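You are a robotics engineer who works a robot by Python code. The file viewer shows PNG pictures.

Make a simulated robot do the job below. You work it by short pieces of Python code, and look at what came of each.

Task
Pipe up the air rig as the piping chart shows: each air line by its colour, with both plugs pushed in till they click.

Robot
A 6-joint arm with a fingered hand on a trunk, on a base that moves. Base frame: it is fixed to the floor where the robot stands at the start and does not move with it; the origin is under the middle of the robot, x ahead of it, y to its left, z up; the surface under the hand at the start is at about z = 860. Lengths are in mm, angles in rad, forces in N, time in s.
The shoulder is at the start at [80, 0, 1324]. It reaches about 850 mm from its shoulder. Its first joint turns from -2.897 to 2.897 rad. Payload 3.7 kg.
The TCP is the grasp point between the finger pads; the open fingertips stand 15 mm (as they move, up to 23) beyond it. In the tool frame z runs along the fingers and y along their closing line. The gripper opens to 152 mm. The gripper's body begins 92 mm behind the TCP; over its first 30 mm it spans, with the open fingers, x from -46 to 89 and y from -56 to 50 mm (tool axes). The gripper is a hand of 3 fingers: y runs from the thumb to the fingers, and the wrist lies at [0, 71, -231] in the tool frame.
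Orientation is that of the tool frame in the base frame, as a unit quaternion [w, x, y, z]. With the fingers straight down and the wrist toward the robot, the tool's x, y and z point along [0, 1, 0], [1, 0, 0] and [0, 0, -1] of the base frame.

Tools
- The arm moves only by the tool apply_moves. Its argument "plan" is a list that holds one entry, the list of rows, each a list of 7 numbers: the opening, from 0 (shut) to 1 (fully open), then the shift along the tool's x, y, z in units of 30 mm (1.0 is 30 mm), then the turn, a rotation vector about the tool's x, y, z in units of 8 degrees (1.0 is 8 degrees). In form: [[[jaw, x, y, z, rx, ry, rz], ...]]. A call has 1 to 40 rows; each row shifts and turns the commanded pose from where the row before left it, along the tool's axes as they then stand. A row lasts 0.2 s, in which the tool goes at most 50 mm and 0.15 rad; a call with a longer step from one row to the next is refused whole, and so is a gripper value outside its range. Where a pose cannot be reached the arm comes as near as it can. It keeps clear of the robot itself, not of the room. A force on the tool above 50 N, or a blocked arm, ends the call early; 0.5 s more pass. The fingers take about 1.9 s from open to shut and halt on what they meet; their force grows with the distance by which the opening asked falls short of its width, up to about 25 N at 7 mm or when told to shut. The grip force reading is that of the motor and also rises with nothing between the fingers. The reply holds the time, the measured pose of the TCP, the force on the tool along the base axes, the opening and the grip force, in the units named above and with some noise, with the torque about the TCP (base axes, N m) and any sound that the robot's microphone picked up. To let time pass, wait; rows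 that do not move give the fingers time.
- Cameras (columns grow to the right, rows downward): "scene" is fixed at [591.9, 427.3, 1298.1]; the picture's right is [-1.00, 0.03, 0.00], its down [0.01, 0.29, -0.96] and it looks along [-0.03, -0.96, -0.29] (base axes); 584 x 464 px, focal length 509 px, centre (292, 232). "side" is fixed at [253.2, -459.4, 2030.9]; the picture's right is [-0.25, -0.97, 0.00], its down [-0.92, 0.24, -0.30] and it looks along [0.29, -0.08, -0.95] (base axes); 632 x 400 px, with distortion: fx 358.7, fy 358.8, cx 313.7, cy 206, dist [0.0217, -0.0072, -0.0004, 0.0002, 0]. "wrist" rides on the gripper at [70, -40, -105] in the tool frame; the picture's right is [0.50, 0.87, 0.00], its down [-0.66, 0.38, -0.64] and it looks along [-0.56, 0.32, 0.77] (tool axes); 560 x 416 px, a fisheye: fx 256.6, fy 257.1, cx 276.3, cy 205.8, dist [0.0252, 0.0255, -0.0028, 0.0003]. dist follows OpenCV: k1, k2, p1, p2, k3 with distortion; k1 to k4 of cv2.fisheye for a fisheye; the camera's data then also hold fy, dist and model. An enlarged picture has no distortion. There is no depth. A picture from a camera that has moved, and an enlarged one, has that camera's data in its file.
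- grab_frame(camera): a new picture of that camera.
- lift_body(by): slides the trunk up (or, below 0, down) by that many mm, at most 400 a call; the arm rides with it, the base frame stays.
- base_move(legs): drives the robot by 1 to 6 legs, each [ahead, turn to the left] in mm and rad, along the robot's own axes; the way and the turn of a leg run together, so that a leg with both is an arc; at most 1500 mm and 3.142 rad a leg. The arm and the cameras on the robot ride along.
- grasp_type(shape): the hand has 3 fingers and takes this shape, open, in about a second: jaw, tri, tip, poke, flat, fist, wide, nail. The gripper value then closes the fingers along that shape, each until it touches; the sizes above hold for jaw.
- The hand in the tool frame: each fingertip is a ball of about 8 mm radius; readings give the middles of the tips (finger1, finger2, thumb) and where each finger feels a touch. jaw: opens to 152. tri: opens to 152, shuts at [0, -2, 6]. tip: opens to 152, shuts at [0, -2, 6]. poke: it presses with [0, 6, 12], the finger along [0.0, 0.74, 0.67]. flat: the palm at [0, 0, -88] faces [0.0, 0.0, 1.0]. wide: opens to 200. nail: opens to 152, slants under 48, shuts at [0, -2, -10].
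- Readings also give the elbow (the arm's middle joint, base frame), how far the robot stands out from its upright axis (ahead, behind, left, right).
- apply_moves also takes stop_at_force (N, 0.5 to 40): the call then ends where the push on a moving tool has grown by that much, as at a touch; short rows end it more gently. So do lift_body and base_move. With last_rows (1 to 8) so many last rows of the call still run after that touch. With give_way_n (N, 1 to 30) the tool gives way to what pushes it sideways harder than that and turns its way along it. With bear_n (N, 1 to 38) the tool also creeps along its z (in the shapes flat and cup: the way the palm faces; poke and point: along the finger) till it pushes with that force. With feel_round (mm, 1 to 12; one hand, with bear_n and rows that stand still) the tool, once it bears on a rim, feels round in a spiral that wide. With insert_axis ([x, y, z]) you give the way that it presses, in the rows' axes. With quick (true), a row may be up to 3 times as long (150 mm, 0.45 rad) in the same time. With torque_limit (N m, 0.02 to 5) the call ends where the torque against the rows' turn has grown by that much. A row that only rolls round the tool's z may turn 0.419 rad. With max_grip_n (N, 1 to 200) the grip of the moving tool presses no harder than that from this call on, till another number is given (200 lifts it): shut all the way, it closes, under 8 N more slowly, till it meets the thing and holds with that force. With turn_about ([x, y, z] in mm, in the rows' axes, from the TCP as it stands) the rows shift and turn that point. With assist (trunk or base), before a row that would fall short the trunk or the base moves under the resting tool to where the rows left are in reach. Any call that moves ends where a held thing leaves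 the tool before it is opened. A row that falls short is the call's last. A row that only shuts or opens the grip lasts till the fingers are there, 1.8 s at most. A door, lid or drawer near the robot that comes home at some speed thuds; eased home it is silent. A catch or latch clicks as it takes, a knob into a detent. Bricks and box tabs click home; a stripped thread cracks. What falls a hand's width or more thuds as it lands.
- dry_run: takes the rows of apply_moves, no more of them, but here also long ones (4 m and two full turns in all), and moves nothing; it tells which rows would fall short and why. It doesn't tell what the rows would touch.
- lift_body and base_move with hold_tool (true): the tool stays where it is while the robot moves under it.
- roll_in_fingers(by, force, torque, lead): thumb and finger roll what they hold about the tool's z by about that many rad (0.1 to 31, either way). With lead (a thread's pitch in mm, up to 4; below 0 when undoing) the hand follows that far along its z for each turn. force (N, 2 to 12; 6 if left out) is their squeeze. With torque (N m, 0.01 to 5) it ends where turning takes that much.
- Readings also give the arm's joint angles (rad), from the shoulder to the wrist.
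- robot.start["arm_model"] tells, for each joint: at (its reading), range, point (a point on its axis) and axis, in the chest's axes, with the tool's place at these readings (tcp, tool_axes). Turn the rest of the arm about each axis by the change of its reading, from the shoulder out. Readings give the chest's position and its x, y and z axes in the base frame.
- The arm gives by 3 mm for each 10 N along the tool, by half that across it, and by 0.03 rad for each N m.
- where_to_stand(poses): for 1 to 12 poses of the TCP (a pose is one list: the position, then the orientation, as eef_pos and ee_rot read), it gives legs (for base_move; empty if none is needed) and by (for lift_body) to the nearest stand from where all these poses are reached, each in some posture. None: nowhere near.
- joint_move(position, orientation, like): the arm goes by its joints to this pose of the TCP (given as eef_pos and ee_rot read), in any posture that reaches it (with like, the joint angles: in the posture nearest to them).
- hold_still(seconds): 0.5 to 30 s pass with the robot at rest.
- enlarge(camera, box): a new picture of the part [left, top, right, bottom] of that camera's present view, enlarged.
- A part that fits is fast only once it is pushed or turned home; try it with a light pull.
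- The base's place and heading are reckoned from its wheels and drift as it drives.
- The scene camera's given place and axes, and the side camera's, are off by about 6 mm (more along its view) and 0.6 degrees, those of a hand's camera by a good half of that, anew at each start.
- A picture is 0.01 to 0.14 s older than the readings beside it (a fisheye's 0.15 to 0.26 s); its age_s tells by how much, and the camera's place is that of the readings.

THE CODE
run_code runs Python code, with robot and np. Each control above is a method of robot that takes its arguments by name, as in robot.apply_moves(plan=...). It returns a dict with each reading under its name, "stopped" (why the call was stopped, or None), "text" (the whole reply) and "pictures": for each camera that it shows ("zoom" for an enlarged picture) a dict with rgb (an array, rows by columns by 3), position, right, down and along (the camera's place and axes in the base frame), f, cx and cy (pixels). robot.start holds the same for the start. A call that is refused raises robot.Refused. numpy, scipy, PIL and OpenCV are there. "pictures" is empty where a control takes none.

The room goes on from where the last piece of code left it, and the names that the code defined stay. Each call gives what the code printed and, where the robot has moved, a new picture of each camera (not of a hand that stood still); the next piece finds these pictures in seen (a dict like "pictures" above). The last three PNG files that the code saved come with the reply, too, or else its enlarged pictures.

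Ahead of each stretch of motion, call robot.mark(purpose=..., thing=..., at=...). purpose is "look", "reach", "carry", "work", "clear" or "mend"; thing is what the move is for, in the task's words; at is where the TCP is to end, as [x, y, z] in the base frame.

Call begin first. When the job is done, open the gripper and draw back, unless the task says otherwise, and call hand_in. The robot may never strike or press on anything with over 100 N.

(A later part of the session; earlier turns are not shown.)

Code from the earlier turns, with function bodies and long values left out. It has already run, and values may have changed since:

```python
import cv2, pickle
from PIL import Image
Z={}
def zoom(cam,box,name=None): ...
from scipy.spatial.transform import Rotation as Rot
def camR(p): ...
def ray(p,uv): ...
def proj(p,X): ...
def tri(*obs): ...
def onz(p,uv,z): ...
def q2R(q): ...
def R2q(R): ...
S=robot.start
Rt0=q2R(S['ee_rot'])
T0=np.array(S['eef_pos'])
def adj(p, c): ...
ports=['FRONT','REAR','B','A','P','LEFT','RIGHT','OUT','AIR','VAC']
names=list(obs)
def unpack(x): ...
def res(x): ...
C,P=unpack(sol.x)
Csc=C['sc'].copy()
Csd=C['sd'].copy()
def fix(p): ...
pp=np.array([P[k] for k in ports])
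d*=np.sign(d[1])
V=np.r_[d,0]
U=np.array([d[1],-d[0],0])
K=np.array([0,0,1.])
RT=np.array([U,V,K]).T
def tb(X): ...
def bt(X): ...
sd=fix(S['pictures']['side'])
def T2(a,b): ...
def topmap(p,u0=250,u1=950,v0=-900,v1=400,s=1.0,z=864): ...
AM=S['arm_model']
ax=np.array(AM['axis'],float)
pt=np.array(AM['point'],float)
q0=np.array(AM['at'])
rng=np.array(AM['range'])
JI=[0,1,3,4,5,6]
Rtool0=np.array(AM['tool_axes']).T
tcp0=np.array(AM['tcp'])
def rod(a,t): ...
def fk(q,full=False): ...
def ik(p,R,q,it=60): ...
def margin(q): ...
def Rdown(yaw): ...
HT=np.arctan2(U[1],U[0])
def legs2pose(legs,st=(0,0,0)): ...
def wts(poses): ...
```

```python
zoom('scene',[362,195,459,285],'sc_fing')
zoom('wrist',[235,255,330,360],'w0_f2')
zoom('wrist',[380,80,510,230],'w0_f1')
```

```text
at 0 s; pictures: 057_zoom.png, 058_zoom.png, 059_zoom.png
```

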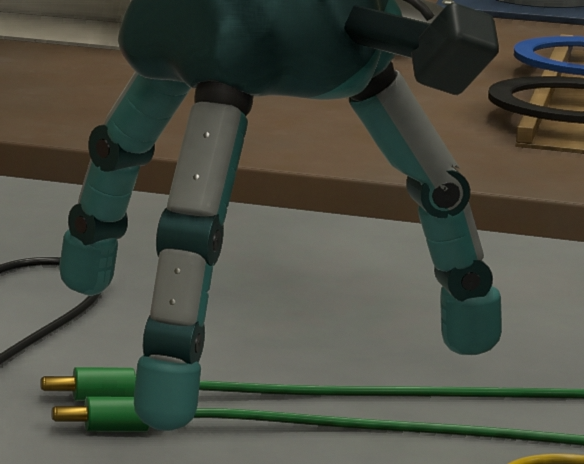

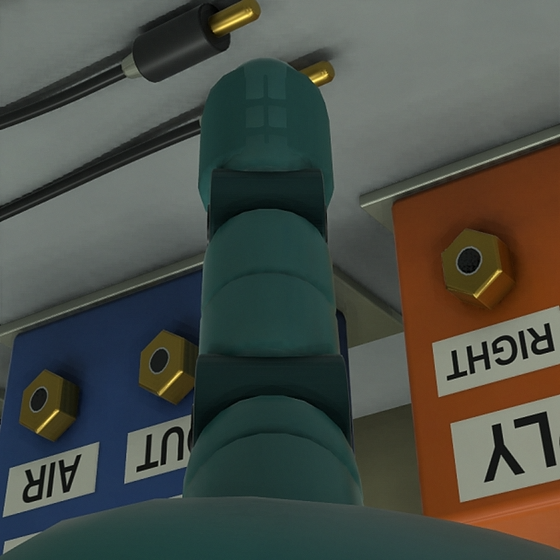

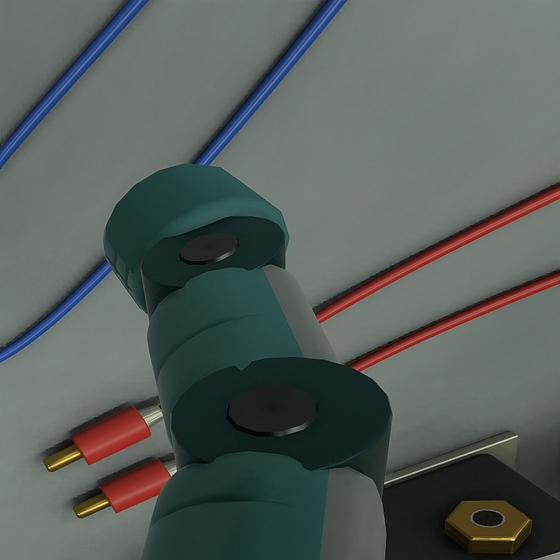

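```python
W_T=Rtool0.T@(pt[5]-tcp0);print('wrist in tool',W_T)
SH=pt[1].copy();L1=np.linalg.norm(pt[3]-pt[1]);L2=np.linalg.norm(pt[5]-pt[3])
def azel(d): return np.arctan2(d[1],d[0]),np.arctan2(-d[2],np.hypot(d[0],d[1]))
az0,e1_0=azel(pt[3]-pt[1]);_,e2_0=azel(pt[5]-pt[3])
def sang(a,b,n):
    a=a-n*(a@n);b=b-n*(b@n);return np.arctan2(np.cross(a,b)@n,a@b)
def wrap(a): return (a+np.pi)%(2*np.pi)-np.pi
sg2=np.sign((azel(rod(ax[1],.01)@(pt[3]-pt[1]))[1]-e1_0))
def aik(p,R,br=-1):
    w=p+R@W_T-SH;D=np.linalg.norm(w)
    if D>L1+L2-1 or D<100: return None
    az,el=azel(w)
    a=np.arccos((L1*L1+D*D-L2*L2)/(2*L1*D));b=np.arccos((L2*L2+D*D-L1*L1)/(2*L2*D))
    e1=el-a;e2=el+b
    q=q0.copy();q[0]=wrap(q0[0]-(az-az0));q[1]=q0[1]+sg2*(e1-e1_0);q[3]=q0[3]+sg2*((e2-e1)-(e2_0-e1_0))
    R3=rod(ax[0],q[0]-q0[0])@rod(ax[1],q[1]-q0[1])@rod(ax[3],q[3]-q0[3])
    M=R3.T@R@Rtool0.T;t=M@ax[6]
    q[5]=br*np.arccos(np.clip(t@ax[4],-1,1))
    R6=rod(ax[5],q[5]-q0[5]);d5=sang(R6@ax[6],t,ax[4]);q[4]=wrap(q0[4]+d5)
    N=(rod(ax[4],d5)@R6).T@M;q[6]=wrap(q0[6]+sang(ax[5],N@ax[5],ax[6]))
    return q
print(sg2,aik(tcp0,Rtool0).round(3).tolist())
qq=np.array([.3,.5,0,1.2,.8,-1.,.5]);print(aik(*fk(qq)).round(3).tolist())
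TOP={'F1':np.array([.866,.5,0]),'T':np.array([0,-1.,0])}
def grasp(p,azd,th=55,mode='F1',roll=0,rp=18.5):
    # p: pinch midpoint (table frame), azd: plug direction (deg, table frame); returns TCP pose in table frame
    a=np.radians(azd);t=np.radians(th);f=np.array([np.cos(a),np.sin(a),0])
    top=np.cos(t)*f+np.sin(t)*K;z=np.sin(t)*f-np.cos(t)*K
    tt=TOP[mode]/np.linalg.norm(TOP[mode]);ez=np.array([0,0,1.])
    R=np.array([top,np.cross(z,top),z]).T@np.array([tt,np.cross(ez,tt),ez])
    R=rod(f,np.radians(roll))@R
    return np.array(p,float)-R@(-tt*rp/2+6*ez),R
def Rz(a): return rod(K,a)
def qat(pose,st,br=-1):
    Rb=Rz(np.radians(st[2]));return aik(Rb.T@(pose[0]-np.array([st[0],st[1],st[3]])),Rb.T@pose[1],br)
PV={k:tb(P[k])[1] for k in ports}
picks={'red1':([736,-199,868],-88),'red2':([696,-201,868],-88),'blu1':([488,-5,868],125),'blu2':([455,-28,868],125),'yel1':([434,-263,868],90),'yel2':([394,-264,868],90),
'blk1':([725,-438,868],90),'blk2':([685,-439,868],90),'gr1':([623,-523,868],22),'gr2':([608,-486,868],22)}
def show(st,keys,mode='F1'):
    for k in keys:
        ps=grasp(*picks[k],mode=mode) if k in picks else grasp([777,PV[k],905],0,mode=mode)
        q=qat(ps,st);print('  ',k,None if q is None else (np.degrees(q[JI]).round(0).tolist(),round(np.degrees(margin(q)))))
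left=['red1','FRONT','red2','A','blu1','blu2','P','LEFT','yel1','yel2','REAR','B'];right=['blk1','VAC','blk2','OUT','gr1','gr2','RIGHT','AIR']
for st in [(130,-20,0,1324),(200,-80,0,1324),(200,-80,0,1224)]:
    print(st);show(st,left)
st=(250,-450,0,1324);print(st);show(st,right)
```

```text
wrist in tool [   0.1   70.7 -230.5]
-1.0 [0.952, 1.378, 0.0, 0.038, -0.571, -1.825, -0.982]
[0.3, 1.329, 0.0, -0.73, 1.915, -0.696, -1.0]
(130, -20, 0, 1324)
   red1 ([2.0, 76.0, -41.0, -101.0, -25.0, -137.0], -43)
   FRONT ([-22.0, 85.0, -58.0, 124.0, -25.0, -54.0], -60)
   red2 ([2.0, 79.0, -54.0, -121.0, -28.0, -116.0], -56)
   A ([25.0, 84.0, -55.0, 74.0, -46.0, -44.0], -57)
   blu1 ([12.0, 78.0, -50.0, -6.0, -73.0, -90.0], -52)
   blu2 ([16.0, 79.0, -58.0, -9.0, -67.0, -91.0], -60)
   P ([31.0, 82.0, -46.0, 64.0, -51.0, -38.0], -48)
   LEFT ([44.0, 66.0, -0.0, 47.0, -77.0, -17.0], -2)
   yel1 ([55.0, 71.0, -24.0, -12.0, -91.0, -98.0], -26)
   yel2 ([59.0, 74.0, -34.0, -15.0, -84.0, -99.0], -36)
   REAR ([3.0, 86.0, -66.0, 105.0, -37.0, -58.0], -68)
   B ([18.0, 85.0, -60.0, 84.0, -42.0, -50.0], -62)
(200, -80, 0, 1324)
   red1 ([-7.0, 80.0, -62.0, -119.0, -34.0, -108.0], -64)
   FRONT ([-34.0, 86.0, -67.0, 152.0, -27.0, -73.0], -69)
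   red2 ([-7.0, 81.0, -71.0, -128.0, -39.0, -96.0], -73)
   A ([21.0, 87.0, -77.0, 97.0, -43.0, -72.0], -79)
   blu1 ([4.0, 81.0, -70.0, -1.0, -56.0, -86.0], -72)
   blu2 ([9.0, 81.0, -77.0, -5.0, -49.0, -86.0], -79)
   P ([29.0, 87.0, -72.0, 84.0, -45.0, -64.0], -74)
   LEFT ([44.0, 83.0, -49.0, 58.0, -57.0, -45.0], -51)
   yel1 ([59.0, 79.0, -56.0, -15.0, -67.0, -94.0], -58)
   yel2 ([64.0, 80.0, -61.0, -20.0, -63.0, -94.0], -63)
   REAR ([-7.0, 87.0, -82.0, 132.0, -42.0, -80.0], -84)
   B ([13.0, 87.0, -81.0, 110.0, -43.0, -77.0], -83)
(200, -80, 0, 1224)
   red1 ([-7.0, 97.0, -77.0, -117.0, -33.0, -111.0], -79)
   FRONT ([-34.0, 102.0, -79.0, 148.0, -24.0, -69.0], -81)
   red2 ([-7.0, 98.0, -86.0, -126.0, -38.0, -99.0], -88)
   A ([21.0, 104.0, -90.0, 93.0, -43.0, -66.0], -92)
   blu1 ([4.0, 98.0, -85.0, -1.0, -58.0, -86.0], -87)
   blu2 ([9.0, 98.0, -92.0, -5.0, -51.0, -86.0], -94)
   P ([29.0, 103.0, -84.0, 80.0, -45.0, -59.0], -86)
   LEFT ([44.0, 99.0, -63.0, 56.0, -58.0, -42.0], -65)
   yel1 ([59.0, 96.0, -71.0, -15.0, -69.0, -94.0], -73)
   yel2 ([64.0, 97.0, -76.0, -20.0, -64.0, -95.0], -78)
   REAR ([-7.0, 104.0, -95.0, 128.0, -39.0, -75.0], -97)
   B ([13.0, 104.0, -93.0, 105.0, -42.0, -71.0], -95)
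(250, -450, 0, 1324)
   blk1 ([19.0, 74.0, -33.0, 14.0, -85.0, -73.0], -35)
   VAC ([50.0, 84.0, -55.0, 56.0, -57.0, -52.0], -57)
   blk2 ([21.0, 77.0, -46.0, 13.0, -75.0, -76.0], -48)
   OUT ([26.0, 87.0, -86.0, 102.0, -45.0, -85.0], -88)
   gr1 ([50.0, 78.0, -91.0, 68.0, -40.0, -102.0], -93)
   gr2 ([47.0, 75.0, -96.0, 82.0, -38.0, -115.0], -98)
   RIGHT ([2.0, 86.0, -92.0, 131.0, -49.0, -92.0], -94)
   AIR ([35.0, 87.0, -80.0, 86.0, -45.0, -75.0], -82)
at 0 s; pictures: none, as the robot has not moved
```

```python
def aik(p,R,br=-1):
    w=p+R@W_T-SH;D=np.linalg.norm(w)
    if D>L1+L2-1 or D<100: return None
    az,el=azel(w)
    a=np.arccos((L1*L1+D*D-L2*L2)/(2*L1*D));b=np.arccos((L2*L2+D*D-L1*L1)/(2*L2*D))
    e1=el+a;e2=el-b
    q=q0.copy();q[0]=wrap(q0[0]-(az-az0));q[1]=q0[1]+sg2*(e1-e1_0);q[3]=q0[3]+sg2*((e2-e1)-(e2_0-e1_0))
    R3=rod(ax[0],q[0]-q0[0])@rod(ax[1],q[1]-q0[1])@rod(ax[3],q[3]-q0[3])
    M=R3.T@R@Rtool0.T;t=M@ax[6]
    q[5]=br*np.arccos(np.clip(t@ax[4],-1,1))
    R6=rod(ax[5],q[5]-q0[5]);d5=sang(R6@ax[6],t,ax[4]);q[4]=wrap(q0[4]+d5)
    N=(rod(ax[4],d5)@R6).T@M;q[6]=wrap(q0[6]+sang(ax[5],N@ax[5],ax[6]))
    return q
print(aik(tcp0,Rtool0).round(3).tolist(),aik(*fk(qq)).round(3).tolist())
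def sc_(k,st,mode,th=55):
    ps=grasp(*picks[k],mode=mode,th=th) if k in picks else grasp([777,PV[k],905],0,mode=mode,th=th)
    q=qat(ps,st)
    if q is None: return -99
    return min(np.degrees(margin(q)),np.degrees(q[3])-15,-np.degrees(q[5])-15)
def best(keys,mode,vr,hs=(0,),n=5,th=55):
    out=[]
    for u in range(0,301,30):
        for v in vr:
            if u>60 and not -520<v<-40: continue
            for z in (1274,1324,1374,1424,1474):
                st=(u,v,0,z);out.append((min(sc_(k,st,mode,th) for k in keys),st))
    out.sort(reverse=True);return [(round(a),b) for a,b in out[:n]]
vr=range(-520,1,40)
for mode in ('F1','T'):
    for keys in (['red1','FRONT','red2','A'],['blu1','blu2','P','LEFT'],['yel1','yel2','REAR','B'],['blk1','VAC','blk2','OUT'],['gr1','gr2','RIGHT','AIR'],left,right):
        print(mode,keys[0],len(keys),best(keys,mode,vr,n=4))
```

```text
[0.952, 1.207, 0.0, 0.432, -0.617, -2.01, -1.114] [0.3, 0.5, 0.0, 1.2, 0.8, -1.0, 0.5]
F1 red1 4 [(26, (180, -80, 0, 1374)), (26, (60, -80, 0, 1274)), (26, (120, -80, 0, 1324)), (26, (150, -120, 0, 1324))]
F1 blu1 4 [(13, (300, -400, 0, 1474)), (13, (270, -400, 0, 1474)), (13, (300, -480, 0, 1424)), (12, (300, -440, 0, 1474))]
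F1 yel1 4 [(6, (180, -80, 0, 1474)), (6, (210, -80, 0, 1474)), (5, (300, -80, 0, 1474)), (5, (240, -80, 0, 1474))]
F1 blk1 4 [(-5, (270, -440, 0, 1424)), (-6, (270, -480, 0, 1424)), (-8, (300, -400, 0, 1424)), (-10, (300, -440, 0, 1424))]
F1 gr1 4 [(24, (150, -480, 0, 1474)), (23, (120, -480, 0, 1474)), (22, (30, -520, 0, 1374)), (21, (180, -480, 0, 1474))]
F1 red1 12 [(-5, (300, -240, 0, 1474)), (-6, (210, -80, 0, 1474)), (-6, (210, -120, 0, 1474)), (-7, (210, -160, 0, 1474))]
F1 blk1 8 [(-5, (270, -440, 0, 1424)), (-6, (270, -480, 0, 1424)), (-8, (300, -400, 0, 1424)), (-10, (300, -440, 0, 1424))]
T red1 4 [(9, (300, -80, 0, 1274)), (8, (270, -80, 0, 1274)), (7, (300, -80, 0, 1424)), (7, (240, -80, 0, 1274))]
T blu1 4 [(26, (300, -480, 0, 1374)), (25, (300, -480, 0, 1324)), (25, (300, -480, 0, 1274)), (23, (270, -480, 0, 1274))]
T yel1 4 [(-1, (210, -440, 0, 1274)), (-3, (150, -400, 0, 1274)), (-7, (60, -320, 0, 1274)), (-7, (120, -360, 0, 1274))]
T blk1 4 [(1, (180, -480, 0, 1274)), (0, (210, -480, 0, 1274)), (-2, (240, -480, 0, 1274)), (-3, (240, -480, 0, 1324))]
T gr1 4 [(22, (270, -480, 0, 1474)), (21, (180, -160, 0, 1274)), (21, (180, -200, 0, 1274)), (20, (240, -480, 0, 1474))]
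T red1 12 [(-35, (300, -120, 0, 1424)), (-39, (180, -160, 0, 1274)), (-39, (210, -200, 0, 1274)), (-39, (240, -280, 0, 1274))]
T blk1 8 [(1, (180, -480, 0, 1274)), (0, (210, -480, 0, 1274)), (-2, (240, -480, 0, 1274)), (-3, (240, -480, 0, 1324))]
at 0 s; pictures: none, as the robot has not moved
```

```python
def elbow(q,st): 
    return Rz(np.radians(st[2]))@fk(q,True)[3][2]+np.array([st[0],st[1],st[3]])
def show(st,keys,mode='F1',th=55):
    print(st,mode,th)
    for k in keys:
        ps=grasp(*picks[k],mode=mode,th=th) if k in picks else grasp([777,PV[k],905],0,mode=mode,th=th)
        q=qat(ps,st);print('  ',k,None if q is None else (np.degrees(q[JI]).round(0).tolist(),round(np.degrees(margin(q))),elbow(q,st).round(0)))
show((290,-500,-15,1450),right)
show((290,-500,-15,1400),right)
show((200,-80,0,1460),left)
show((200,-80,0,1400),left)
```

```text
(290, -500, -15, 1450) F1 55
   blk1 ([-3.0, 29.0, 39.0, 20.0, -109.0, -59.0], 6, array([ 561., -560., 1169.]))
   VAC ([33.0, 11.0, 77.0, 45.0, -95.0, -4.0], 20, array([ 434., -594., 1122.]))
   blk2 ([-2.0, 19.0, 57.0, 20.0, -117.0, -58.0], -2, array([ 507., -553., 1139.]))
   OUT ([0.0, -8.0, 99.0, 43.0, -75.0, 22.0], 40, array([ 356., -517., 1107.]))
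   gr1 ([30.0, -19.0, 100.0, 40.0, -103.0, -23.0], 12, array([ 311., -464., 1116.]))
   gr2 ([23.0, -25.0, 104.0, 42.0, -97.0, -19.0], 18, array([ 279., -451., 1126.]))
   RIGHT ([-29.0, -8.0, 99.0, 31.0, -56.0, 48.0], 48, array([ 355., -524., 1107.]))
   AIR ([13.0, -4.0, 95.0, 45.0, -83.0, 13.0], 32, array([ 377., -525., 1107.]))
(290, -500, -15, 1400) F1 55
   blk1 ([-3.0, 24.0, 60.0, 23.0, -124.0, -53.0], -9, array([ 535., -555., 1103.]))
   VAC ([33.0, 10.0, 89.0, 46.0, -103.0, 4.0], 12, array([ 432., -592., 1071.]))
   blk2 ([-2.0, 16.0, 73.0, 23.0, -129.0, -52.0], -14, array([ 492., -549., 1082.]))
   OUT ([0.0, -8.0, 110.0, 41.0, -83.0, 29.0], 32, array([ 355., -517., 1057.]))
   gr1 ([30.0, -21.0, 112.0, 42.0, -111.0, -15.0], 4, array([ 304., -458., 1069.]))
   gr2 ([23.0, -27.0, 116.0, 43.0, -105.0, -12.0], 10, array([ 270., -444., 1080.]))
   RIGHT ([-29.0, -8.0, 110.0, 28.0, -66.0, 54.0], 37, array([ 354., -524., 1057.]))
   AIR ([13.0, -4.0, 106.0, 44.0, -91.0, 21.0], 24, array([ 376., -525., 1057.]))
(200, -80, 0, 1460) F1 55
   red1 ([-7.0, 21.0, 52.0, -44.0, -45.0, 162.0], 10, array([ 432.,  -62., 1153.]))
   FRONT ([-34.0, 19.0, 64.0, 20.0, -40.0, 67.0], 62, array([ 398.,   -0., 1148.]))
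   red2 ([-7.0, 12.0, 65.0, -41.0, -49.0, 158.0], 14, array([ 384.,  -67., 1133.]))
   A ([21.0, 10.0, 76.0, 45.0, -75.0, 14.0], 40, array([ 368., -114., 1130.]))
   blu1 ([4.0, 13.0, 64.0, -1.0, -122.0, -87.0], -7, array([ 389.,  -88., 1135.]))
   blu2 ([9.0, 7.0, 72.0, -5.0, -124.0, -92.0], -9, array([ 355.,  -92., 1126.]))
   P ([29.0, 15.0, 70.0, 46.0, -79.0, 7.0], 36, array([ 384., -138., 1139.]))
   LEFT ([44.0, 35.0, 35.0, 46.0, -80.0, -14.0], 33, array([ 441., -236., 1201.]))
   yel1 ([59.0, 26.0, 42.0, -15.0, -111.0, -106.0], 4, array([ 375., -235., 1169.]))
   yel2 ([64.0, 21.0, 51.0, -19.0, -113.0, -112.0], 2, array([ 349., -219., 1154.]))
   REAR ([-7.0, 6.0, 81.0, 36.0, -57.0, 38.0], 58, array([ 351.,  -71., 1125.]))
   B ([13.0, 7.0, 80.0, 43.0, -70.0, 21.0], 45, array([ 356.,  -97., 1126.]))
(200, -80, 0, 1400) F1 55
   red1 ([-7.0, 17.0, 72.0, -35.0, -57.0, 149.0], 23, array([ 410.,  -64., 1083.]))
   FRONT ([-34.0, 17.0, 79.0, 16.0, -53.0, 72.0], 62, array([ 390.,   -6., 1084.]))
   red2 ([-7.0, 9.0, 82.0, -35.0, -60.0, 147.0], 25, array([ 369.,  -68., 1069.]))
   A ([21.0, 9.0, 90.0, 43.0, -85.0, 23.0], 30, array([ 363., -112., 1069.]))
   blu1 ([4.0, 10.0, 81.0, -1.0, -137.0, -87.0], -22, array([ 373.,  -87., 1070.]))
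   blu2 ([9.0, 5.0, 88.0, -6.0, -138.0, -94.0], -23, array([ 342.,  -90., 1063.]))
   P ([29.0, 13.0, 85.0, 45.0, -89.0, 17.0], 26, array([ 378., -134., 1076.]))
   LEFT ([44.0, 29.0, 59.0, 45.0, -93.0, -1.0], 22, array([ 422., -217., 1119.]))
   yel1 ([59.0, 21.0, 65.0, -18.0, -128.0, -111.0], -13, array([ 360., -211., 1093.]))
   yel2 ([64.0, 17.0, 71.0, -23.0, -128.0, -118.0], -13, array([ 339., -199., 1084.]))
   REAR ([-7.0, 6.0, 95.0, 32.0, -68.0, 47.0], 47, array([ 347.,  -71., 1064.]))
   B ([13.0, 6.0, 94.0, 41.0, -80.0, 30.0], 35, array([ 351.,  -96., 1065.]))
at 0 s; pictures: none, as the robot has not moved
```

```python
def poseof(k,mode='F1',th=55,dz=0):
    p,a=picks[k] if k in picks else ([777,PV[k],905],0)
    return grasp(np.array(p)+[0,0,dz],a,mode=mode,th=th)
def qual(ps,st):
    q=qat(ps,st)
    if q is None: return -99
    return min(np.degrees(margin(q)),np.degrees(q[3])-12,-np.degrees(q[5])-10)
ZS=[1324,1364,1404,1434,1454,1474]
cache={}
def bestz(k,st3,mode,th):
    key=(k,st3,mode,th)
    if key not in cache:
        ps=poseof(k,mode,th);cache[key]=[qual(ps,st3+(z,)) for z in ZS]
    return cache[key]
def search(keys,vr,mode='F1',th=55,hs=(0,),n=6):
    out=[]
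    for u in range(60,301,30):
        for v in vr:
            for h in hs:
                M=np.array([bestz(k,(u,v,h),mode,th) for k in keys])
                out.append((M.max(1).min().round(),M.min(0).max().round(),(u,v,h),ZS[M.min(0).argmax()]))
    out.sort(reverse=True)
    return [(float(a),float(b),c,d) for a,b,c,d in out[:n]]
import time;t0=time.time()
vr=range(-280,-39,40)
for keys in (['red1','FRONT','red2','A'],['blu1','blu2','P','LEFT'],['yel1','yel2','REAR','B'],left): print(keys[0],len(keys),search(keys,vr))
print(search(right,range(-520,-359,40),hs=(0,-20)));print(time.time()-t0)
```

```text
red1 4 [(38.0, 27.0, (210, -40, 0), 1404), (38.0, 27.0, (180, -40, 0), 1404), (36.0, 27.0, (150, -40, 0), 1364), (35.0, 26.0, (240, -40, 0), 1434), (34.0, 28.0, (120, -40, 0), 1364), (34.0, 24.0, (270, -80, 0), 1404)]
blu1 4 [(8.0, 1.0, (150, -280, 0), 1454), (8.0, -32.0, (120, -40, 0), 1324), (6.0, -4.0, (120, -240, 0), 1434), (5.0, -2.0, (120, -160, 0), 1454), (5.0, -25.0, (120, -80, 0), 1364), (4.0, 4.0, (180, -280, 0), 1474)]
yel1 4 [(13.0, 13.0, (300, -40, 0), 1474), (13.0, 13.0, (270, -40, 0), 1474), (10.0, 3.0, (150, -80, 0), 1454), (8.0, 6.0, (240, -40, 0), 1454), (8.0, 2.0, (180, -40, 0), 1434), (7.0, 7.0, (210, -40, 0), 1454)]
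red1 12 [(5.0, -25.0, (120, -80, 0), 1364), (4.0, -17.0, (120, -120, 0), 1404), (-1.0, -12.0, (150, -120, 0), 1434), (-1.0, -19.0, (150, -80, 0), 1404), (-1.0, -27.0, (150, -40, 0), 1364), (-1.0, -28.0, (120, -160, 0), 1364)]
[(7.0, -3.0, (270, -480, -20), 1434), (7.0, -4.0, (270, -480, 0), 1434), (6.0, -2.0, (270, -520, -20), 1434), (6.0, -6.0, (240, -480, -20), 1404), (5.0, 5.0, (300, -520, -20), 1474), (5.0, -2.0, (300, -440, 0), 1454)]
2.4062676429748535
at 0 s; pictures: none, as the robot has not moved
```

```python
vs=list(range(-520,-39,40));us=list(range(60,301,40))
for keys in (['red1','red2'],['FRONT','A'],['blu1','blu2'],['P','LEFT'],['yel1','yel2'],['REAR','B'],['blk1','blk2'],['VAC','OUT'],['gr1','gr2','RIGHT','AIR']):
    print(keys,'v:',vs[::-1])
    for u in us[::-1]:
        row=[]
        for v in vs[::-1]:
            M=np.array([bestz(k,(u,v,0),'F1',55) for k in keys]);m=M.max(1).min();row.append('   .' if m<-30 else '%4d'%m)
        print(' u%3d'%u,''.join(row))
```

```text
['red1', 'red2'] v: [-40, -80, -120, -160, -200, -240, -280, -320, -360, -400, -440, -480, -520]
 u300   36  29  26  20  15  10   6   7  13   6   5   8   .
 u260   36  34  28  22  17  12   8   8   1   0   0   .   .
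 u220   39  33  28  23  18  13   8   2  -3  -4   .   .   .
 u180   37  32  27  22  17  12   6   0  -7   .   .   .   .
 u140   35  30  25  20  14   9   2  -7   .   .   .   .   .
 u100   31  26  21  15   9   0   .   .   .   .   .   .   .
 u 60   18  16   .   .   .   .   .   .   .   .   .   .   .
['FRONT', 'A'] v: [-40, -80, -120, -160, -200, -240, -280, -320, -360, -400, -440, -480, -520]
 u300   29  34  40  46  49  46  43  40  13   .   .   .   .
 u260   33  37  42  47  51  48  43  30   .   .   .   .   .
 u220   37  40  44  49  49  44  37   .   .   .   .   .   .
 u180   41  44  47  50  45  38  18   .   .   .   .   .   .
 u140   42  44  47  45  39  21   .   .   .   .   .   .   .
 u100   39  41  44  36  17   .   .   .   .   .   .   .   .
 u 60   38  39  28   .   .   .   .   .   .   .   .   .   .
['blu1', 'blu2'] v: [-40, -80, -120, -160, -200, -240, -280, -320, -360, -400, -440, -480, -520]
 u300   -6  -7  -7  -6  -4  -1   1   5   9  13  18  20  11
 u260   -6  -7  -7  -7  -5  -2   0   4   8  13  15  15  15
 u220   -4  -6  -6  -6  -4  -2   1   4   9  11  10   9   9
 u180   -2  -3  -4  -3  -2   0   3   8  10   8   5   4   .
 u140    2   0   0   0   2   5   5   1  -3   4   1   .   .
 u100    4   2   4   6  -4   0  -8  -1  -6   .   .   .   .
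 u 60   -7  -9  -9  -8  -4   0  -9   .   .   .   .   .   .
['P', 'LEFT'] v: [-40, -80, -120, -160, -200, -240, -280, -320, -360, -400, -440, -480, -520]
 u300   23  21  22  23  26  30  35  41  44  42  44  43  43
 u260   25  27  27  28  30  34  38  43  46  46  47  48  45
 u220   26  29  32  33  35  37  41  45  50  49  50  50  49
 u180   21  27  33  36  39  42  45  48  51  48  51  49  49
 u140   21  25  31  36  38  43  45  48  49  50  50  50  49
 u100    .  27  31  31  38  39  41  45  47  50  50  49  45
 u 60    .   .  20  31  33  39  40  42  44  47  47  40  29
['yel1', 'yel2'] v: [-40, -80, -120, -160, -200, -240, -280, -320, -360, -400, -440, -480, -520]
 u300   12   5   1  -1  -3  -4  -5  -5  -3   0   8  18  26
 u260   12   5   0  -3  -5  -6  -7  -6  -4   0   5  13  20
 u220   10   5   0  -3  -5  -7  -7  -7  -4  -1   3   9  15
 u180    7   7   0  -3  -5  -7  -7  -7  -5  -1   3   8  13
 u140    1   1   3  -1  -4  -6  -7  -6  -4  -1   2   7  12
 u100   -5  -2   0   1  -2  -4  -5  -5  -3   0   2   7  11
 u 60   -9  -7  -2   0   2  -1  -2  -2  -1   0   4   7  12
['REAR', 'B'] v: [-40, -80, -120, -160, -200, -240, -280, -320, -360, -400, -440, -480, -520]
 u300   36  42  43  43  42  43  43  43  45  46  49  44  30
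 u260   39  44  48  45  47  46  46  47  46  50  45  39  11
 u220   42  46  50  50  48  50  50  49  51  47  41  26   .
 u180   45  49  51  49  50  51  49  51  47  42  31   .   .
 u140   45  49  51  49  50  48  50  48  42  32   .   .   .
 u100   42  45  47  50  49  49  47  42  28   .   .   .   .
 u 60   40  42  45  47  50  43  34  18   .   .   .   .   .
['blk1', 'blk2'] v: [-40, -80, -120, -160, -200, -240, -280, -320, -360, -400, -440, -480, -520]
 u300    .   .   .   .   .   . -13  -8  -1   5   5   3   3
 u260    .   .   .   .   .   .   .  -8  -1  -9   1  -2   8
 u220    .   .   .   .   .   .   .   .   .  -9 -12  -2  -4
 u180    .   .   .   .   .   .   .   .   .   .   .   .  -4
 u140    .   .   .   .   .   .   .   .   .   .   .   .   .
 u100    .   .   .   .   .   .   .   .   .   .   .   .   .
 u 60    .   .   .   .   .   .   .   .   .   .   .   .   .
['VAC', 'OUT'] v: [-40, -80, -120, -160, -200, -240, -280, -320, -360, -400, -440, -480, -520]
 u300    .   .   .   .   .   .   .  13  16  21  22  21  22
 u260    .   .   .   .   .   .   .  11  17  23  27  27  27
 u220    .   .   .   .   .   .   .   .  18  24  26  29  32
 u180    .   .   .   .   .   .   .   .  12  24  28  31  34
 u140    .   .   .   .   .   .   .   .   .  16  24  25  31
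 u100    .   .   .   .   .   .   .   .   .   .  11  26  31
 u 60    .   .   .   .   .   .   .   .   .   .   .   .  25
['gr1', 'gr2', 'RIGHT', 'AIR'] v: [-40, -80, -120, -160, -200, -240, -280, -320, -360, -400, -440, -480, -520]
 u300    .   .   .  -3  10   5   2   1   1   3   5   8  14
 u260    .   .   .   .   3   9   6   5   5   7   9  13  18
 u220    .   .   .   .   9  10  10   9   9  11  13  17  22
 u180    .   .   .   .   .   7  15  13  14  15  17  21  25
 u140    .   .   .   .   .   .  18  18  18  20  22  24  28
 u100    .   .   .   .   .   .   .  20  22  24  27  29  32
 u 60    .   .   .   .   .   .   .   .  15  25  28  34  36
at 0 s; pictures: none, as the robot has not moved
```

```python
X,e=tri((fix(Z['sc_hand']),(389,157)),(fix(Z['sd_hand']),(164,285)));CAMB=Rt0.T@(X-T0);print('cam body',CAMB,e)
def onu(p,uv,u):
    o,d=ray(p,uv);o=tb(o);d=tb(d);return o+d*(u-o[0])/d[0]
w=adj(Z['w0_sup'],C['w0']);c=onu(w,(256.5,258),795)
print('hex',[ (onu(w,uv,795)-c)[1:].round(1).tolist() for uv in [(250,233),(277,238),(287,263),(268,286),(241,281),(231,256),(246,258),(256,247)]])
w=adj(Z['w0_yel'],C['w0'])
a=[tb(onz(w,uv,868)) for uv in [(336,13),(399,124),(208,162),(274,254),(205,248),(357,43),(385,92)]]
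print('dia',np.linalg.norm(a[0]-a[1]),np.linalg.norm(a[2]-a[3]),'len',np.linalg.norm((a[0]+a[1]-a[2]-a[3])/2),'fer',np.linalg.norm((a[2]+a[3])/2-a[4]),'stem',np.linalg.norm(a[5]-a[6]),a,tb(P['yel1tip']))
BOX={'capF':(809,895,168,237,860,949),'capR':(809,895,-11,58,860,949),'barrel':(805,890,58,168,860,945),'valve':(809,878,-229,-64,860,974),'sol1':(820,868,-110,-68,860,1013),'sol2':(820,868,-225,-183,860,1013),
'supply':(808,880,-432,-302,860,983),'knob':(820,864,-389,-345,860,1008),'vac':(809,875,-619,-493,860,973),'sil':(828,854,-569,-543,860,1015),'pad':(809,875,-765,-686,860,972),'cup':(812,870,-754,-696,860,1016),'table':(288,987,-888,348,820,860),'wall':(990,1100,-2000,2000,0,2500)}
for k in ports: BOX['hex'+k]=(795,809,PV[k]-11,PV[k]+11,893,918)
def hand_spheres(r=20):
    Sx=[];nm=[]
    for n,a in (('f1',30),('f2',150),('th',270)):
        e=np.array([np.cos(np.radians(a)),np.sin(np.radians(a)),0]);ez=np.array([0,0,1.])
        b=np.array([36,-92.]);d=np.array([r,-16.]);D=np.linalg.norm(d-b);l1,l2=53,39
        x=(l1*l1-l2*l2+D*D)/(2*D);h=np.sqrt(max(l1*l1-x*x,0));t=(d-b)/D;k=b+t*x+np.array([t[1],-t[0]])*h
        for (rr,zz),R_,s in [((r,6),8,'tip'),((r,-5),9.5,'dist'),(d,10,'dj'),((d+k)/2,10,'mid'),(k,12,'kn'),((k+b)/2,12,'prox'),(b,13,'base'),((37,-108),20,'lobe')]:
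            Sx.append(np.r_[e*rr+ez*zz,R_]);nm.append(n+s)
    for n,s in dict(palm=(0,0,-122,40),neck=(0,10,-155,42),flange=(0,35,-188,43),wrist=(0,71,-231,52),cam=tuple(CAMB)+(17,),brk=(56,-32,-114,11)).items(): Sx.append(np.array(s,float));nm.append(n)
    return np.array(Sx),nm
def clear(pose,r=20,st=None,n=3,skip=('tip','dist')):
    Sx,nm=hand_spheres(r);c=Sx[:,:3]@pose[1].T+pose[0];R_=Sx[:,3];nm=list(nm)
    if st is not None:
        q=qat(pose,st)
        if q is not None:
            el=elbow(q,st);wr=pose[0]+pose[1]@W_T
            c=np.vstack([c,el,el*.66+wr*.34,el*.33+wr*.67]);R_=np.r_[R_,75,55,50];nm+=['elbow','fore1','fore2']
    out=[]
    for k,b in BOX.items():
        lo=np.array(b[0::2]);hi=np.array(b[1::2]);d=np.linalg.norm(np.maximum(np.maximum(lo-c,c-hi),0),axis=1)-R_
        if k=='table':
            for i,s in enumerate(nm):
                if s[2:] in skip: d[i]=99
        i=d.argmin();out.append((round(float(d[i]),1),k,nm[i]))
    return sorted(out)[:n]
for th in (50,55):
  for yaw in (0,8,15):
    for roll in (0,5,8):
        print(th,yaw,roll,clear(grasp([736,-199,868.5],-88+yaw,th=th,roll=roll),r=24,n=2))
print(clear(grasp([777,PV['A'],905],0),r=16,n=4))
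print(clear(grasp([725,-438,868.5],90),r=24,n=4))
```

```text
cam body [  79.   -44.8 -119.7] [0.7, 0.7]
hex [[0.2, -10.9], [10.2, -5.3], [11.0, 5.7], [1.3, 12.2], [-8.5, 7.0], [-9.9, -4.1], [-4.1, -1.3], [1.0, -4.4]]
dia 15.525491356723876 15.1308428942442 len 27.55701607343786 fer 8.568167286355202 stem 6.8702273018235145 [array([ 427.1, -245.2,  868. ]), array([ 442.6, -244.8,  868. ]), array([ 428.2, -273.1,  868. ]), array([ 443.3, -272.1,  868. ]), array([ 435.9, -281.1,  868. ]), array([ 431.5, -244.6,  868. ]), array([ 438.3, -244.4,  868. ])] [ 433.5 -229.1  868.1]
50 0 0 [(0.6, 'valve', 'cam'), (4.2, 'hexA', 'thkn')]
50 0 5 [(4.6, 'hexA', 'thkn'), (8.3, 'valve', 'cam')]
50 0 8 [(5.5, 'hexA', 'thkn'), (7.4, 'table', 'f2kn')]
50 8 0 [(1.8, 'valve', 'cam'), (6.4, 'sol1', 'cam')]
50 8 5 [(8.7, 'table', 'f2dj'), (11.8, 'hexA', 'thkn')]
50 8 8 [(7.4, 'table', 'f2kn'), (12.8, 'hexA', 'thkn')]
50 15 0 [(6.7, 'valve', 'cam'), (10.5, 'table', 'thdj')]
50 15 5 [(8.7, 'table', 'f2dj'), (18.7, 'hexA', 'thkn')]
50 15 8 [(7.4, 'table', 'f2kn'), (19.7, 'hexA', 'thkn')]
55 0 0 [(-5.1, 'valve', 'cam'), (0.2, 'sol1', 'cam')]
55 0 5 [(2.8, 'valve', 'cam'), (5.6, 'hexA', 'thkn')]
55 0 8 [(3.2, 'table', 'f2kn'), (5.7, 'hexA', 'thkn')]
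55 8 0 [(-2.5, 'valve', 'cam'), (3.0, 'sol1', 'cam')]
55 8 5 [(5.7, 'table', 'f2kn'), (9.1, 'valve', 'cam')]
55 8 8 [(3.2, 'table', 'f2kn'), (12.9, 'hexA', 'thkn')]
55 15 0 [(5.4, 'valve', 'cam'), (8.9, 'table', 'thdj')]
55 15 5 [(5.7, 'table', 'f2kn'), (17.3, 'valve', 'cam')]
55 15 8 [(3.2, 'table', 'f2kn'), (19.9, 'hexA', 'thkn')]
[(0.5, 'hexA', 'f1tip'), (9.5, 'valve', 'f1tip'), (26.5, 'hexB', 'thtip'), (26.6, 'hexP', 'f2tip')]
[(8.9, 'table', 'thdj'), (9.7, 'sil', 'wrist'), (17.9, 'vac', 'flange'), (18.9, 'hexOUT', 'f2lobe')]
at 0 s; pictures: none, as the robot has not moved
```

```python
picks['red1']=([735.5,-197,868],-88);picks['red2']=([695.5,-199,868],-88)
def grasp(p,azd,th=53,mode='F1',roll=0,rp=18.0):
    a=np.radians(azd);t=np.radians(th);f=np.array([np.cos(a),np.sin(a),0])
    top=np.cos(t)*f+np.sin(t)*K;z=np.sin(t)*f-np.cos(t)*K
    tt=TOP[mode]/np.linalg.norm(TOP[mode]);ez=np.array([0,0,1.])
    R=np.array([top,np.cross(z,top),z]).T@np.array([tt,np.cross(ez,tt),ez])
    R=rod(f,np.radians(roll))@R
    return np.array(p,float)-R@(-tt*rp/2+6*ez),R
for st in [(130,-30,-20,1324),(130,-30,-20,1364),(150,-50,-25,1324)]:
    print(st)
    for n,ps in [('red1',grasp(picks['red1'][0],-81,52,roll=4)),('red1up',grasp([725,-197,930],-81,52,roll=4)),('red2',grasp(picks['red2'][0],-88,53)),('FRONT',grasp([775,PV['FRONT'],905],0,52)),('A',grasp([775,PV['A'],905],0,53))]:
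        q=qat(ps,st);print('  ',n,np.degrees(q[JI]).round(0),elbow(q,st).round(0),clear(ps,r=20,st=st,n=2))
# base frame <-> table frame
class G: pass
G.dR=np.eye(3);G.dt=np.zeros(3)   # true = dR@reading+dt (drift of the wheels' reckoning)
def r2t(p,R): return RT.T@(G.dR@np.array(p,float)+G.dt),RT.T@G.dR@R
def t2r(p,R): return G.dR.T@(RT@np.array(p,float)-G.dt),G.dR.T@RT@R
G.last=S
def note(r,quiet=False):
    G.last=r
    if not quiet:
        p,R=cur();print('t',r['t'],'stop',r['stopped'],'tcp',p,'F',tb(r['force']),'w',r['grip_width'],'gf',r['grip_force'],'q',np.degrees(np.array(r['joint angles'])[JI]).round(0))
        ex=[k for k in r if k not in S and k not in('text','pictures')]
        if ex: print({k:r[k] for k in ex})
    return r
def cur(r=None):
    r=r or G.last;return r2t(r['eef_pos'],q2R(r['ee_rot']))
def stand(r=None):
    r=r or G.last;Rc=np.array(r['chest axes'],float).T;p,R=r2t(r['chest position'],Rc)
    return (p[0],p[1],np.degrees(np.arctan2(R[1,0],R[0,0])),p[2])
def rows_of(path,jaws,start=None):
    p,R=start or cur();rows=[]
    if np.isscalar(jaws): jaws=[jaws]*len(path)
    for (pn,Rn),j in zip(path,jaws):
        rows.append([float(j)]+list(map(float,R.T@(pn-p)/30))+list(map(float,Rot.from_matrix(R.T@Rn).as_rotvec()/np.radians(8))));p,R=pn,Rn
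    return rows
def q2pose(q,st):
    p,R=fk(q);Rb=Rz(np.radians(st[2]));return Rb@p+np.array([st[0],st[1],st[3]]),Rb@R
print(stand(),cur()[0],q2pose(np.array(S['joint angles']),stand())[0])
```

```text
(130, -30, -20, 1324)
   red1 [-21.  24.  78. -21. -60. 130.] [ 375.  -55. 1026.] [(7.9, 'valve', 'cam'), (9.2, 'table', 'f2kn')]
   red1up [-21.  24.  91. -19. -72. 125.] [ 376.  -55. 1026.] [(35.5, 'hexA', 'thkn'), (37.8, 'valve', 'thkn')]
   red2 [-22.  22.  81. -27. -68. 136.] [ 366.  -50. 1021.] [(10.4, 'table', 'thdj'), (23.0, 'valve', 'cam')]
   FRONT [-46.  29.  78.  20. -68.  69.] [ 382.   28. 1042.] [(2.1, 'hexFRONT', 'f1tip'), (8.1, 'capF', 'f1tip')]
   A [  0.  25.  84.  42. -93.  32.] [ 370. -118. 1030.] [(2.5, 'hexA', 'f1tip'), (8.5, 'valve', 'f1tip')]
(130, -30, -20, 1364)
   red1 [-21.  24.  69. -24. -51. 135.] [ 375.  -55. 1066.] [(7.9, 'valve', 'cam'), (9.2, 'table', 'f2kn')]
   red1up [-21.  22.  85. -20. -65. 128.] [ 367.  -55. 1062.] [(35.5, 'hexA', 'thkn'), (37.8, 'valve', 'thkn')]
   red2 [-22.  22.  72. -29. -60. 141.] [ 365.  -50. 1061.] [(10.4, 'table', 'thdj'), (23.0, 'valve', 'cam')]
   FRONT [-46.  28.  71.  22. -61.  66.] [ 378.   27. 1080.] [(2.1, 'hexFRONT', 'f1tip'), (8.1, 'capF', 'f1tip')]
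   A [  0.  24.  77.  42. -87.  26.] [ 366. -116. 1067.] [(2.5, 'hexA', 'f1tip'), (8.5, 'valve', 'f1tip')]
(150, -50, -25, 1324)
   red1 [-29.  21.  83. -24. -63. 133.] [ 376.  -72. 1017.] [(7.9, 'valve', 'cam'), (9.2, 'table', 'f2kn')]
   red1up [-30.  21.  96. -22. -75. 128.] [ 379.  -71. 1019.] [(35.5, 'hexA', 'thkn'), (37.8, 'valve', 'thkn')]
   red2 [-31.  19.  85. -29. -71. 139.] [ 368.  -68. 1014.] [(10.4, 'table', 'thdj'), (23.0, 'valve', 'cam')]
   FRONT [-55.  28.  79.  18. -67.  73.] [ 390.   12. 1041.] [(2.1, 'hexFRONT', 'f1tip'), (8.1, 'capF', 'f1tip')]
   A [ -7.  21.  91.  41. -93.  35.] [ 369. -130. 1017.] [(2.5, 'hexA', 'f1tip'), (8.5, 'valve', 'f1tip')]
(np.float64(-0.08358135364091214), np.float64(0.1816979838180732), np.float64(24.702503383788667), np.float64(1323.9)) [ 523.7 -292.4  986.9] [ 524.3 -291.   987.4]
at 0 s; pictures: none, as the robot has not moved
```

```python
from scipy.interpolate import CubicSpline, PchipInterpolator
from scipy.spatial.transform import RotationSpline, Slerp
def resample(dense,vmax=32,wmax=0.13,ramp=3,vend=None):
    # dense: list of poses; equal-pace rows with eased ends
    c=[0]
    for (a,Ra),(b,Rb) in zip(dense[:-1],dense[1:]):
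        c.append(c[-1]+max(np.linalg.norm(b-a)/vmax,Rot.from_matrix(Ra.T@Rb).magnitude()/wmax,1e-9))
    c=np.array(c);L=c[-1];n=2
    while True:
        w=np.minimum(1,np.minimum(np.arange(1,n+1),np.arange(n,0,-1))/(ramp+.5))
        if w.sum()>=L: break
        n+=1
    s=np.cumsum(w)/w.sum()*L;x=np.interp(s,c,np.arange(len(c)))
    ps=np.array([d[0] for d in dense]);sl=Slerp(np.arange(len(c)),Rot.from_matrix([d[1] for d in dense]))
    return [(np.array([np.interp(t,np.arange(len(c)),ps[:,i]) for i in range(3)]),sl(min(t,len(c)-1)).as_matrix()) for t in x]
def check(path,st=None,r=22,every=0):
    st=st or stand();qs=[qat(p,st) for p in path]
    if any(q is None for q in qs): print('OUT OF REACH',[i for i,q in enumerate(qs) if q is None]);return False
    Q=np.degrees(np.array(qs)[:,JI]);cl=[clear(p,r=r,st=st,n=1)[0] for p in path];i=int(np.argmin([c[0] for c in cl]))
    print('rows',len(path),'qmin',Q.min(0).round(0),'qmax',Q.max(0).round(0),'max dq',np.abs(np.diff(Q,axis=0)).max().round(1) if len(Q)>1 else 0,'margin',round(np.degrees(min(margin(q) for q in qs)),1),'clear',cl[i],i)
    if every:
        for i in range(0,len(path),every): print('  ',i,path[i][0],Q[i].round(0),cl[i])
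    return True
def go(path,jaws,quiet=False,**kw):
    rows=rows_of(path,jaws)
    for i in range(0,len(rows),40):
        r=robot.apply_moves(plan=[rows[i:i+40]],**kw);note(r,quiet)
        if r['stopped']: break
    return r
st=stand();hov=grasp([660,-215,965],-81,52,roll=4)
qa=np.array(S['joint angles']);qb=qat(hov,st);print(np.degrees(qb[JI]))
p0,R0=cur()
dense=[]
for s in np.linspace(0,1,120):
    R=q2pose(qa+(qb-qa)*s,st)[1]
    dense.append((p0+(hov[0]-p0)*s+np.array([0,0,12])*np.sin(np.pi*s),R))
dense[0]=(p0,R0)
path=resample(dense);check(path,every=3,r=50)
jaws=np.interp(np.arange(len(path)),[0,2,14,99],[1,1,.21,.21])
print(robot.dry_run(plan=[rows_of(path,jaws)])['text'])
```

```text
[ 36.6  39.3  71.2 -10.4 -64.8 114.5]
rows 28 qmin [  36.   34.   32.  -38. -125.  -64.] qmax [ 54.  66.  86. -10. -65. 114.] max dq 9.9 margin -10.0 clear (72.5, 'table', 'thkn') 17
   0 [ 525.3 -291.5  987.2] [  54.   66.   32.  -36. -118.  -64.] (99.0, 'table', 'f1tip')
   3 [ 538.7 -283.9  989.7] [  52.   53.   60.  -38. -125.  -55.] (99.0, 'table', 'f1tip')
   6 [ 555.1 -274.7  992.3] [  49.   44.   76.  -35. -124.  -34.] (99.0, 'table', 'f1tip')
   9 [ 571.4 -265.5  993.7] [  45.   38.   84.  -30. -119.  -10.] (99.0, 'table', 'f1tip')
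   12 [ 587.6 -256.4  993.6] [  42.   35.   86.  -26. -110.   16.] (90.7, 'table', 'thkn')
   15 [ 603.6 -247.3  991.9] [ 39.  34.  83. -22. -99.  41.] (76.1, 'table', 'thkn')
   18 [ 619.5 -238.4  988.6] [ 37.  35.  79. -20. -88.  64.] (72.7, 'table', 'thkn')
   21 [ 635.1 -229.6  984.1] [ 36.  37.  74. -17. -78.  86.] (81.1, 'table', 'thkn')
   24 [ 650.6 -220.9  978.9] [ 36.  39.  72. -13. -69. 105.] (92.2, 'table', 'thdj')
   27 [ 659.4 -215.9  975.8] [ 37.  39.  71. -10. -65. 114.] (89.3, 'valve', 'thkn')
would fall short: row 2, 3, 4, 5, 6, 7, 8, 9, 10, 11, 12, 13, 14, 15, 16, 17, 18, 19, 20, 22, 27 (row 2: joint 5 at its end (1 is at the shoulder); short by 3.0 mm and 0.07 rad; another posture of the arm reaches the last pose; with assist the robot looks for a place from which the rows are in reach)
fingertips at the last pose, as now bent (base frame): [[490.0, -525.0, 1038.0], [448.0, -432.0, 934.0], [588.0, -472.0, 944.0]]
at 0 s; pictures: scene, wrist, side
```

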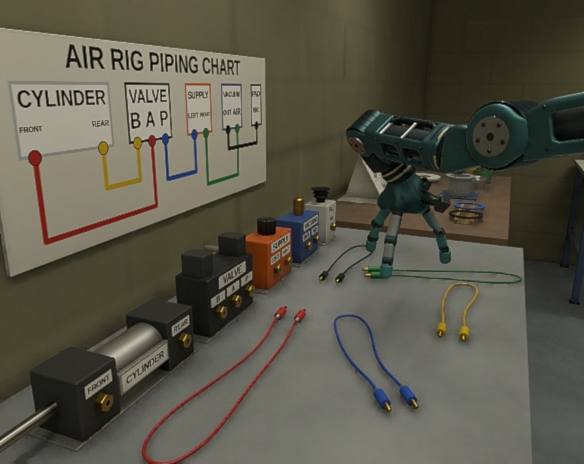

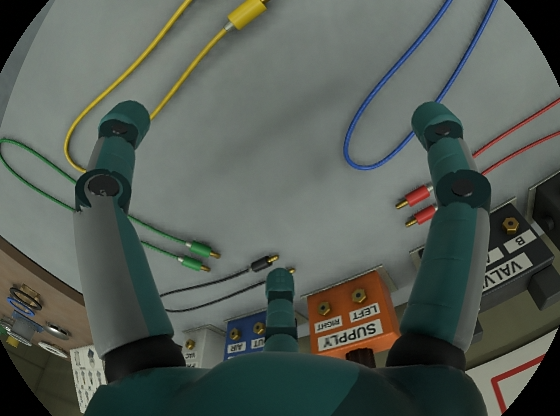

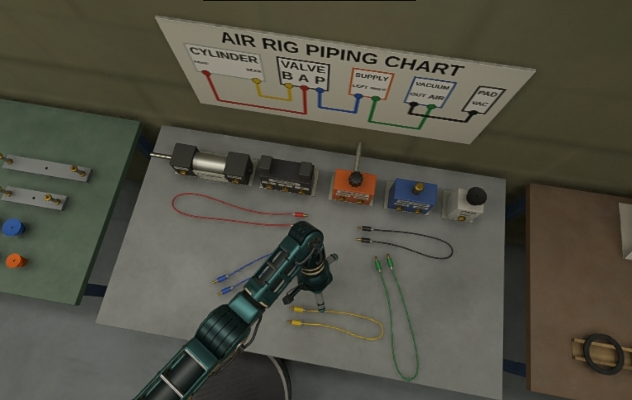

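```python
def jdense(qs,st,n=150,ts=None):
    qs=np.array(qs);ts=np.linspace(0,1,len(qs)) if ts is None else ts
    sp=PchipInterpolator(ts,qs) if len(qs)>2 else (lambda s:qs[0]+(qs[1]-qs[0])*s)
    return [q2pose(sp(s),st) for s in np.linspace(0,1,n)]
def anchor(dense,a,b=None):
    # blend out the small model error so that the path starts at pose a and ends at pose b
    n=len(dense);b=b or dense[-1];out=[]
    da=a[0]-dense[0][0];wa=Rot.from_matrix(a[1]@dense[0][1].T).as_rotvec();db=b[0]-dense[-1][0];wb=Rot.from_matrix(b[1]@dense[-1][1].T).as_rotvec()
    for i,(p,R) in enumerate(dense):
        s=i/(n-1);out.append((p+da*(1-s)+db*s,Rot.from_rotvec(wa*(1-s)+wb*s).as_matrix()@R))
    return out
dense=anchor(jdense([qa,qb],st),cur(),hov)
path=resample(dense);check(path,every=3,r=50)
jaws=np.interp(np.arange(len(path)),[0,2,14,99],[1,1,.21,.21])
print(robot.dry_run(plan=[rows_of(path,jaws)])['text'])
```

```text
rows 28 qmin [  37.   39.   25.  -35. -114.  -62.] qmax [ 54.  69.  71. -10. -65. 114.] max dq 7.2 margin 0.6 clear (89.3, 'valve', 'thkn') 27
   0 [ 529.  -294.4  985.1] [  54.   69.   25.  -35. -114.  -62.] (99.0, 'table', 'f1tip')
   3 [ 571.6 -309.6  976.4] [  53.   66.   30.  -32. -110.  -44.] (99.0, 'table', 'f1tip')
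   6 [ 616.2 -322.9  979.2] [  50.   62.   36.  -29. -103.  -23.] (99.0, 'table', 'f1tip')
   9 [ 647.8 -328.8  990.8] [ 48.  59.  41. -26. -97.  -1.] (99.0, 'table', 'f1tip')
   12 [ 665.  -326.9 1004.1] [ 46.  55.  47. -24. -91.  20.] (91.6, 'supply', 'f1tip')
   15 [ 669.7 -317.3 1012.6] [ 44.  52.  52. -21. -85.  41.] (95.6, 'supply', 'f1tip')
   18 [ 666.7 -299.9 1012.2] [ 42.  48.  58. -18. -80.  62.] (96.3, 'table', 'thkn')
   21 [ 661.4 -274.3 1002.5] [ 40.  45.  63. -15. -74.  83.] (94.0, 'sol2', 'cam')
   24 [ 658.6 -239.8  986.2] [ 38.  41.  68. -12. -68. 103.] (97.0, 'valve', 'thkn')
   27 [ 659.4 -215.9  975.8] [ 37.  39.  71. -10. -65. 114.] (89.3, 'valve', 'thkn')
every row is in reach
fingertips at the last pose, as now bent (base frame): [[490.0, -525.0, 1038.0], [448.0, -432.0, 934.0], [588.0, -472.0, 944.0]]
at 0 s; pictures: scene, wrist, side
```

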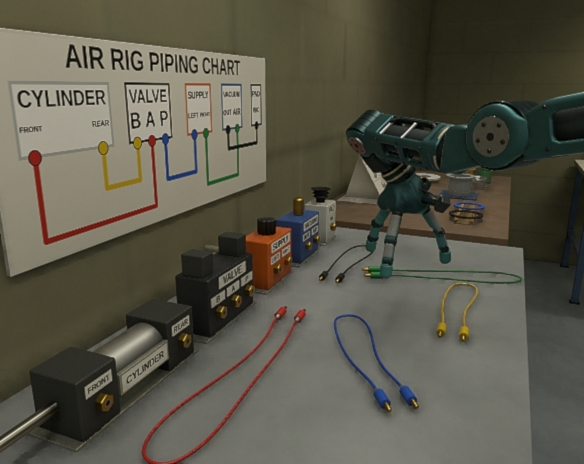

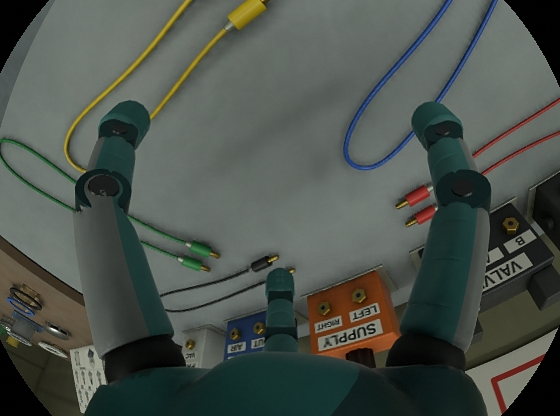

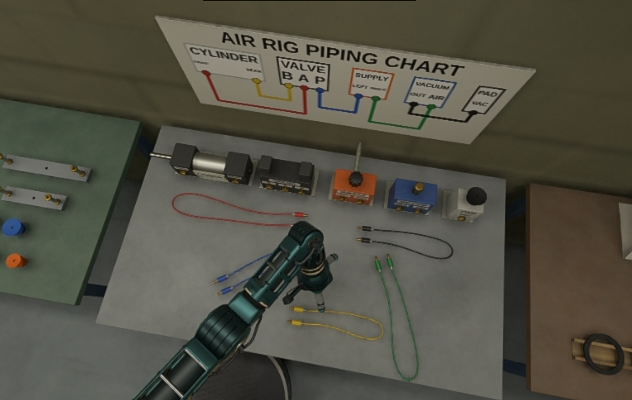

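```python
def mark(purpose,thing,pose):
    robot.mark(purpose=purpose,thing=thing,at=[float(x) for x in t2r(*pose)[0]])
mark('reach','red air line, first plug',grasp(picks['red1'][0],-81,52,roll=4))
r=go(path,jaws);print(r['text'])
```

```text
t 6.0 stop None tcp [ 661.5 -217.1  976.4] F [ 0.5 -1.  -0.3] w 32.1 gf 0.1 q [ 36.  39.  71. -11. -65. 115.]
{"joints allow a turn about the tool's z of": [0.698, -1.396]}
t: 6.0
eef_pos: [510.2, -473.7, 976.4]
ee_rot: [0.395, 0.699, -0.563, 0.195]
force: [0.0, -1.1, -0.3]
wrist_torque: [0.0, -0.02, 0.03]
grip_width: 32.1
grip_force: 0.1
shape: jaw
fingertips: [[21.3, 12.3, 6.6], [-21.0, 12.2, 6.1], [0.5, -24.3, 5.7]]
joint angles: [0.637, 0.688, 0.0, 1.241, -0.185, -1.127, 2.0]
elbow: [275.9, -145.3, 1081.3]
joints allow a turn about the tool's z of: [0.698, -1.396]
trunk travel left (down, up): [-684.0, 156.0]
robot x, y, heading: [-2.9, 1.4, 0.006]
stands out: [613.0, 268.0, 304.0, 504.0]
chest position: [0.1, 0.2, 1323.9]
chest axes: [[1.0, 0.0, -0.0001], [0.0, 1.0, 0.0001], [0.0001, -0.0001, 1.0]]
at 6 s; pictures: scene, wrist, side
```

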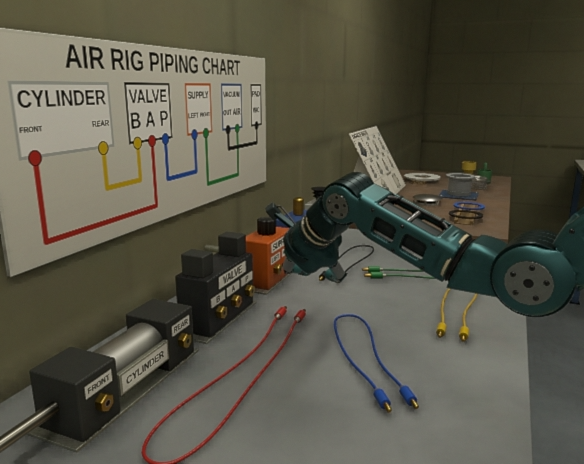

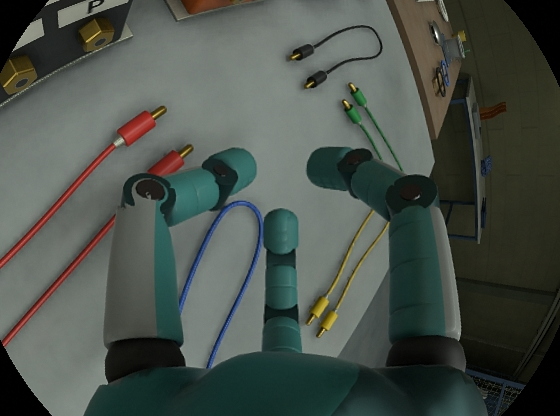

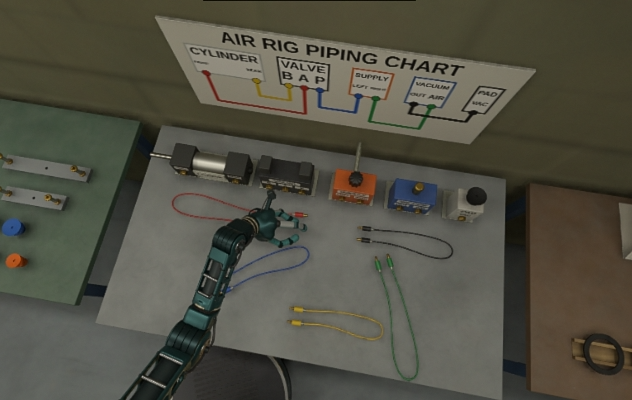

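```python
RD={}
def zw(box,name):
    p=zoom('wrist',box,name);RD[name]=G.last;return p
for n in ['w0_sup','w0_blk','w0_red','w0_yel']: RD[n]=S
zw([0,10,130,110],'w1_ports');zw([100,90,210,190],'w1_red');zw([280,30,380,130],'w1_bg')
```

```text
at 6 s; pictures: 066_zoom.png, 067_zoom.png, 068_zoom.png
```

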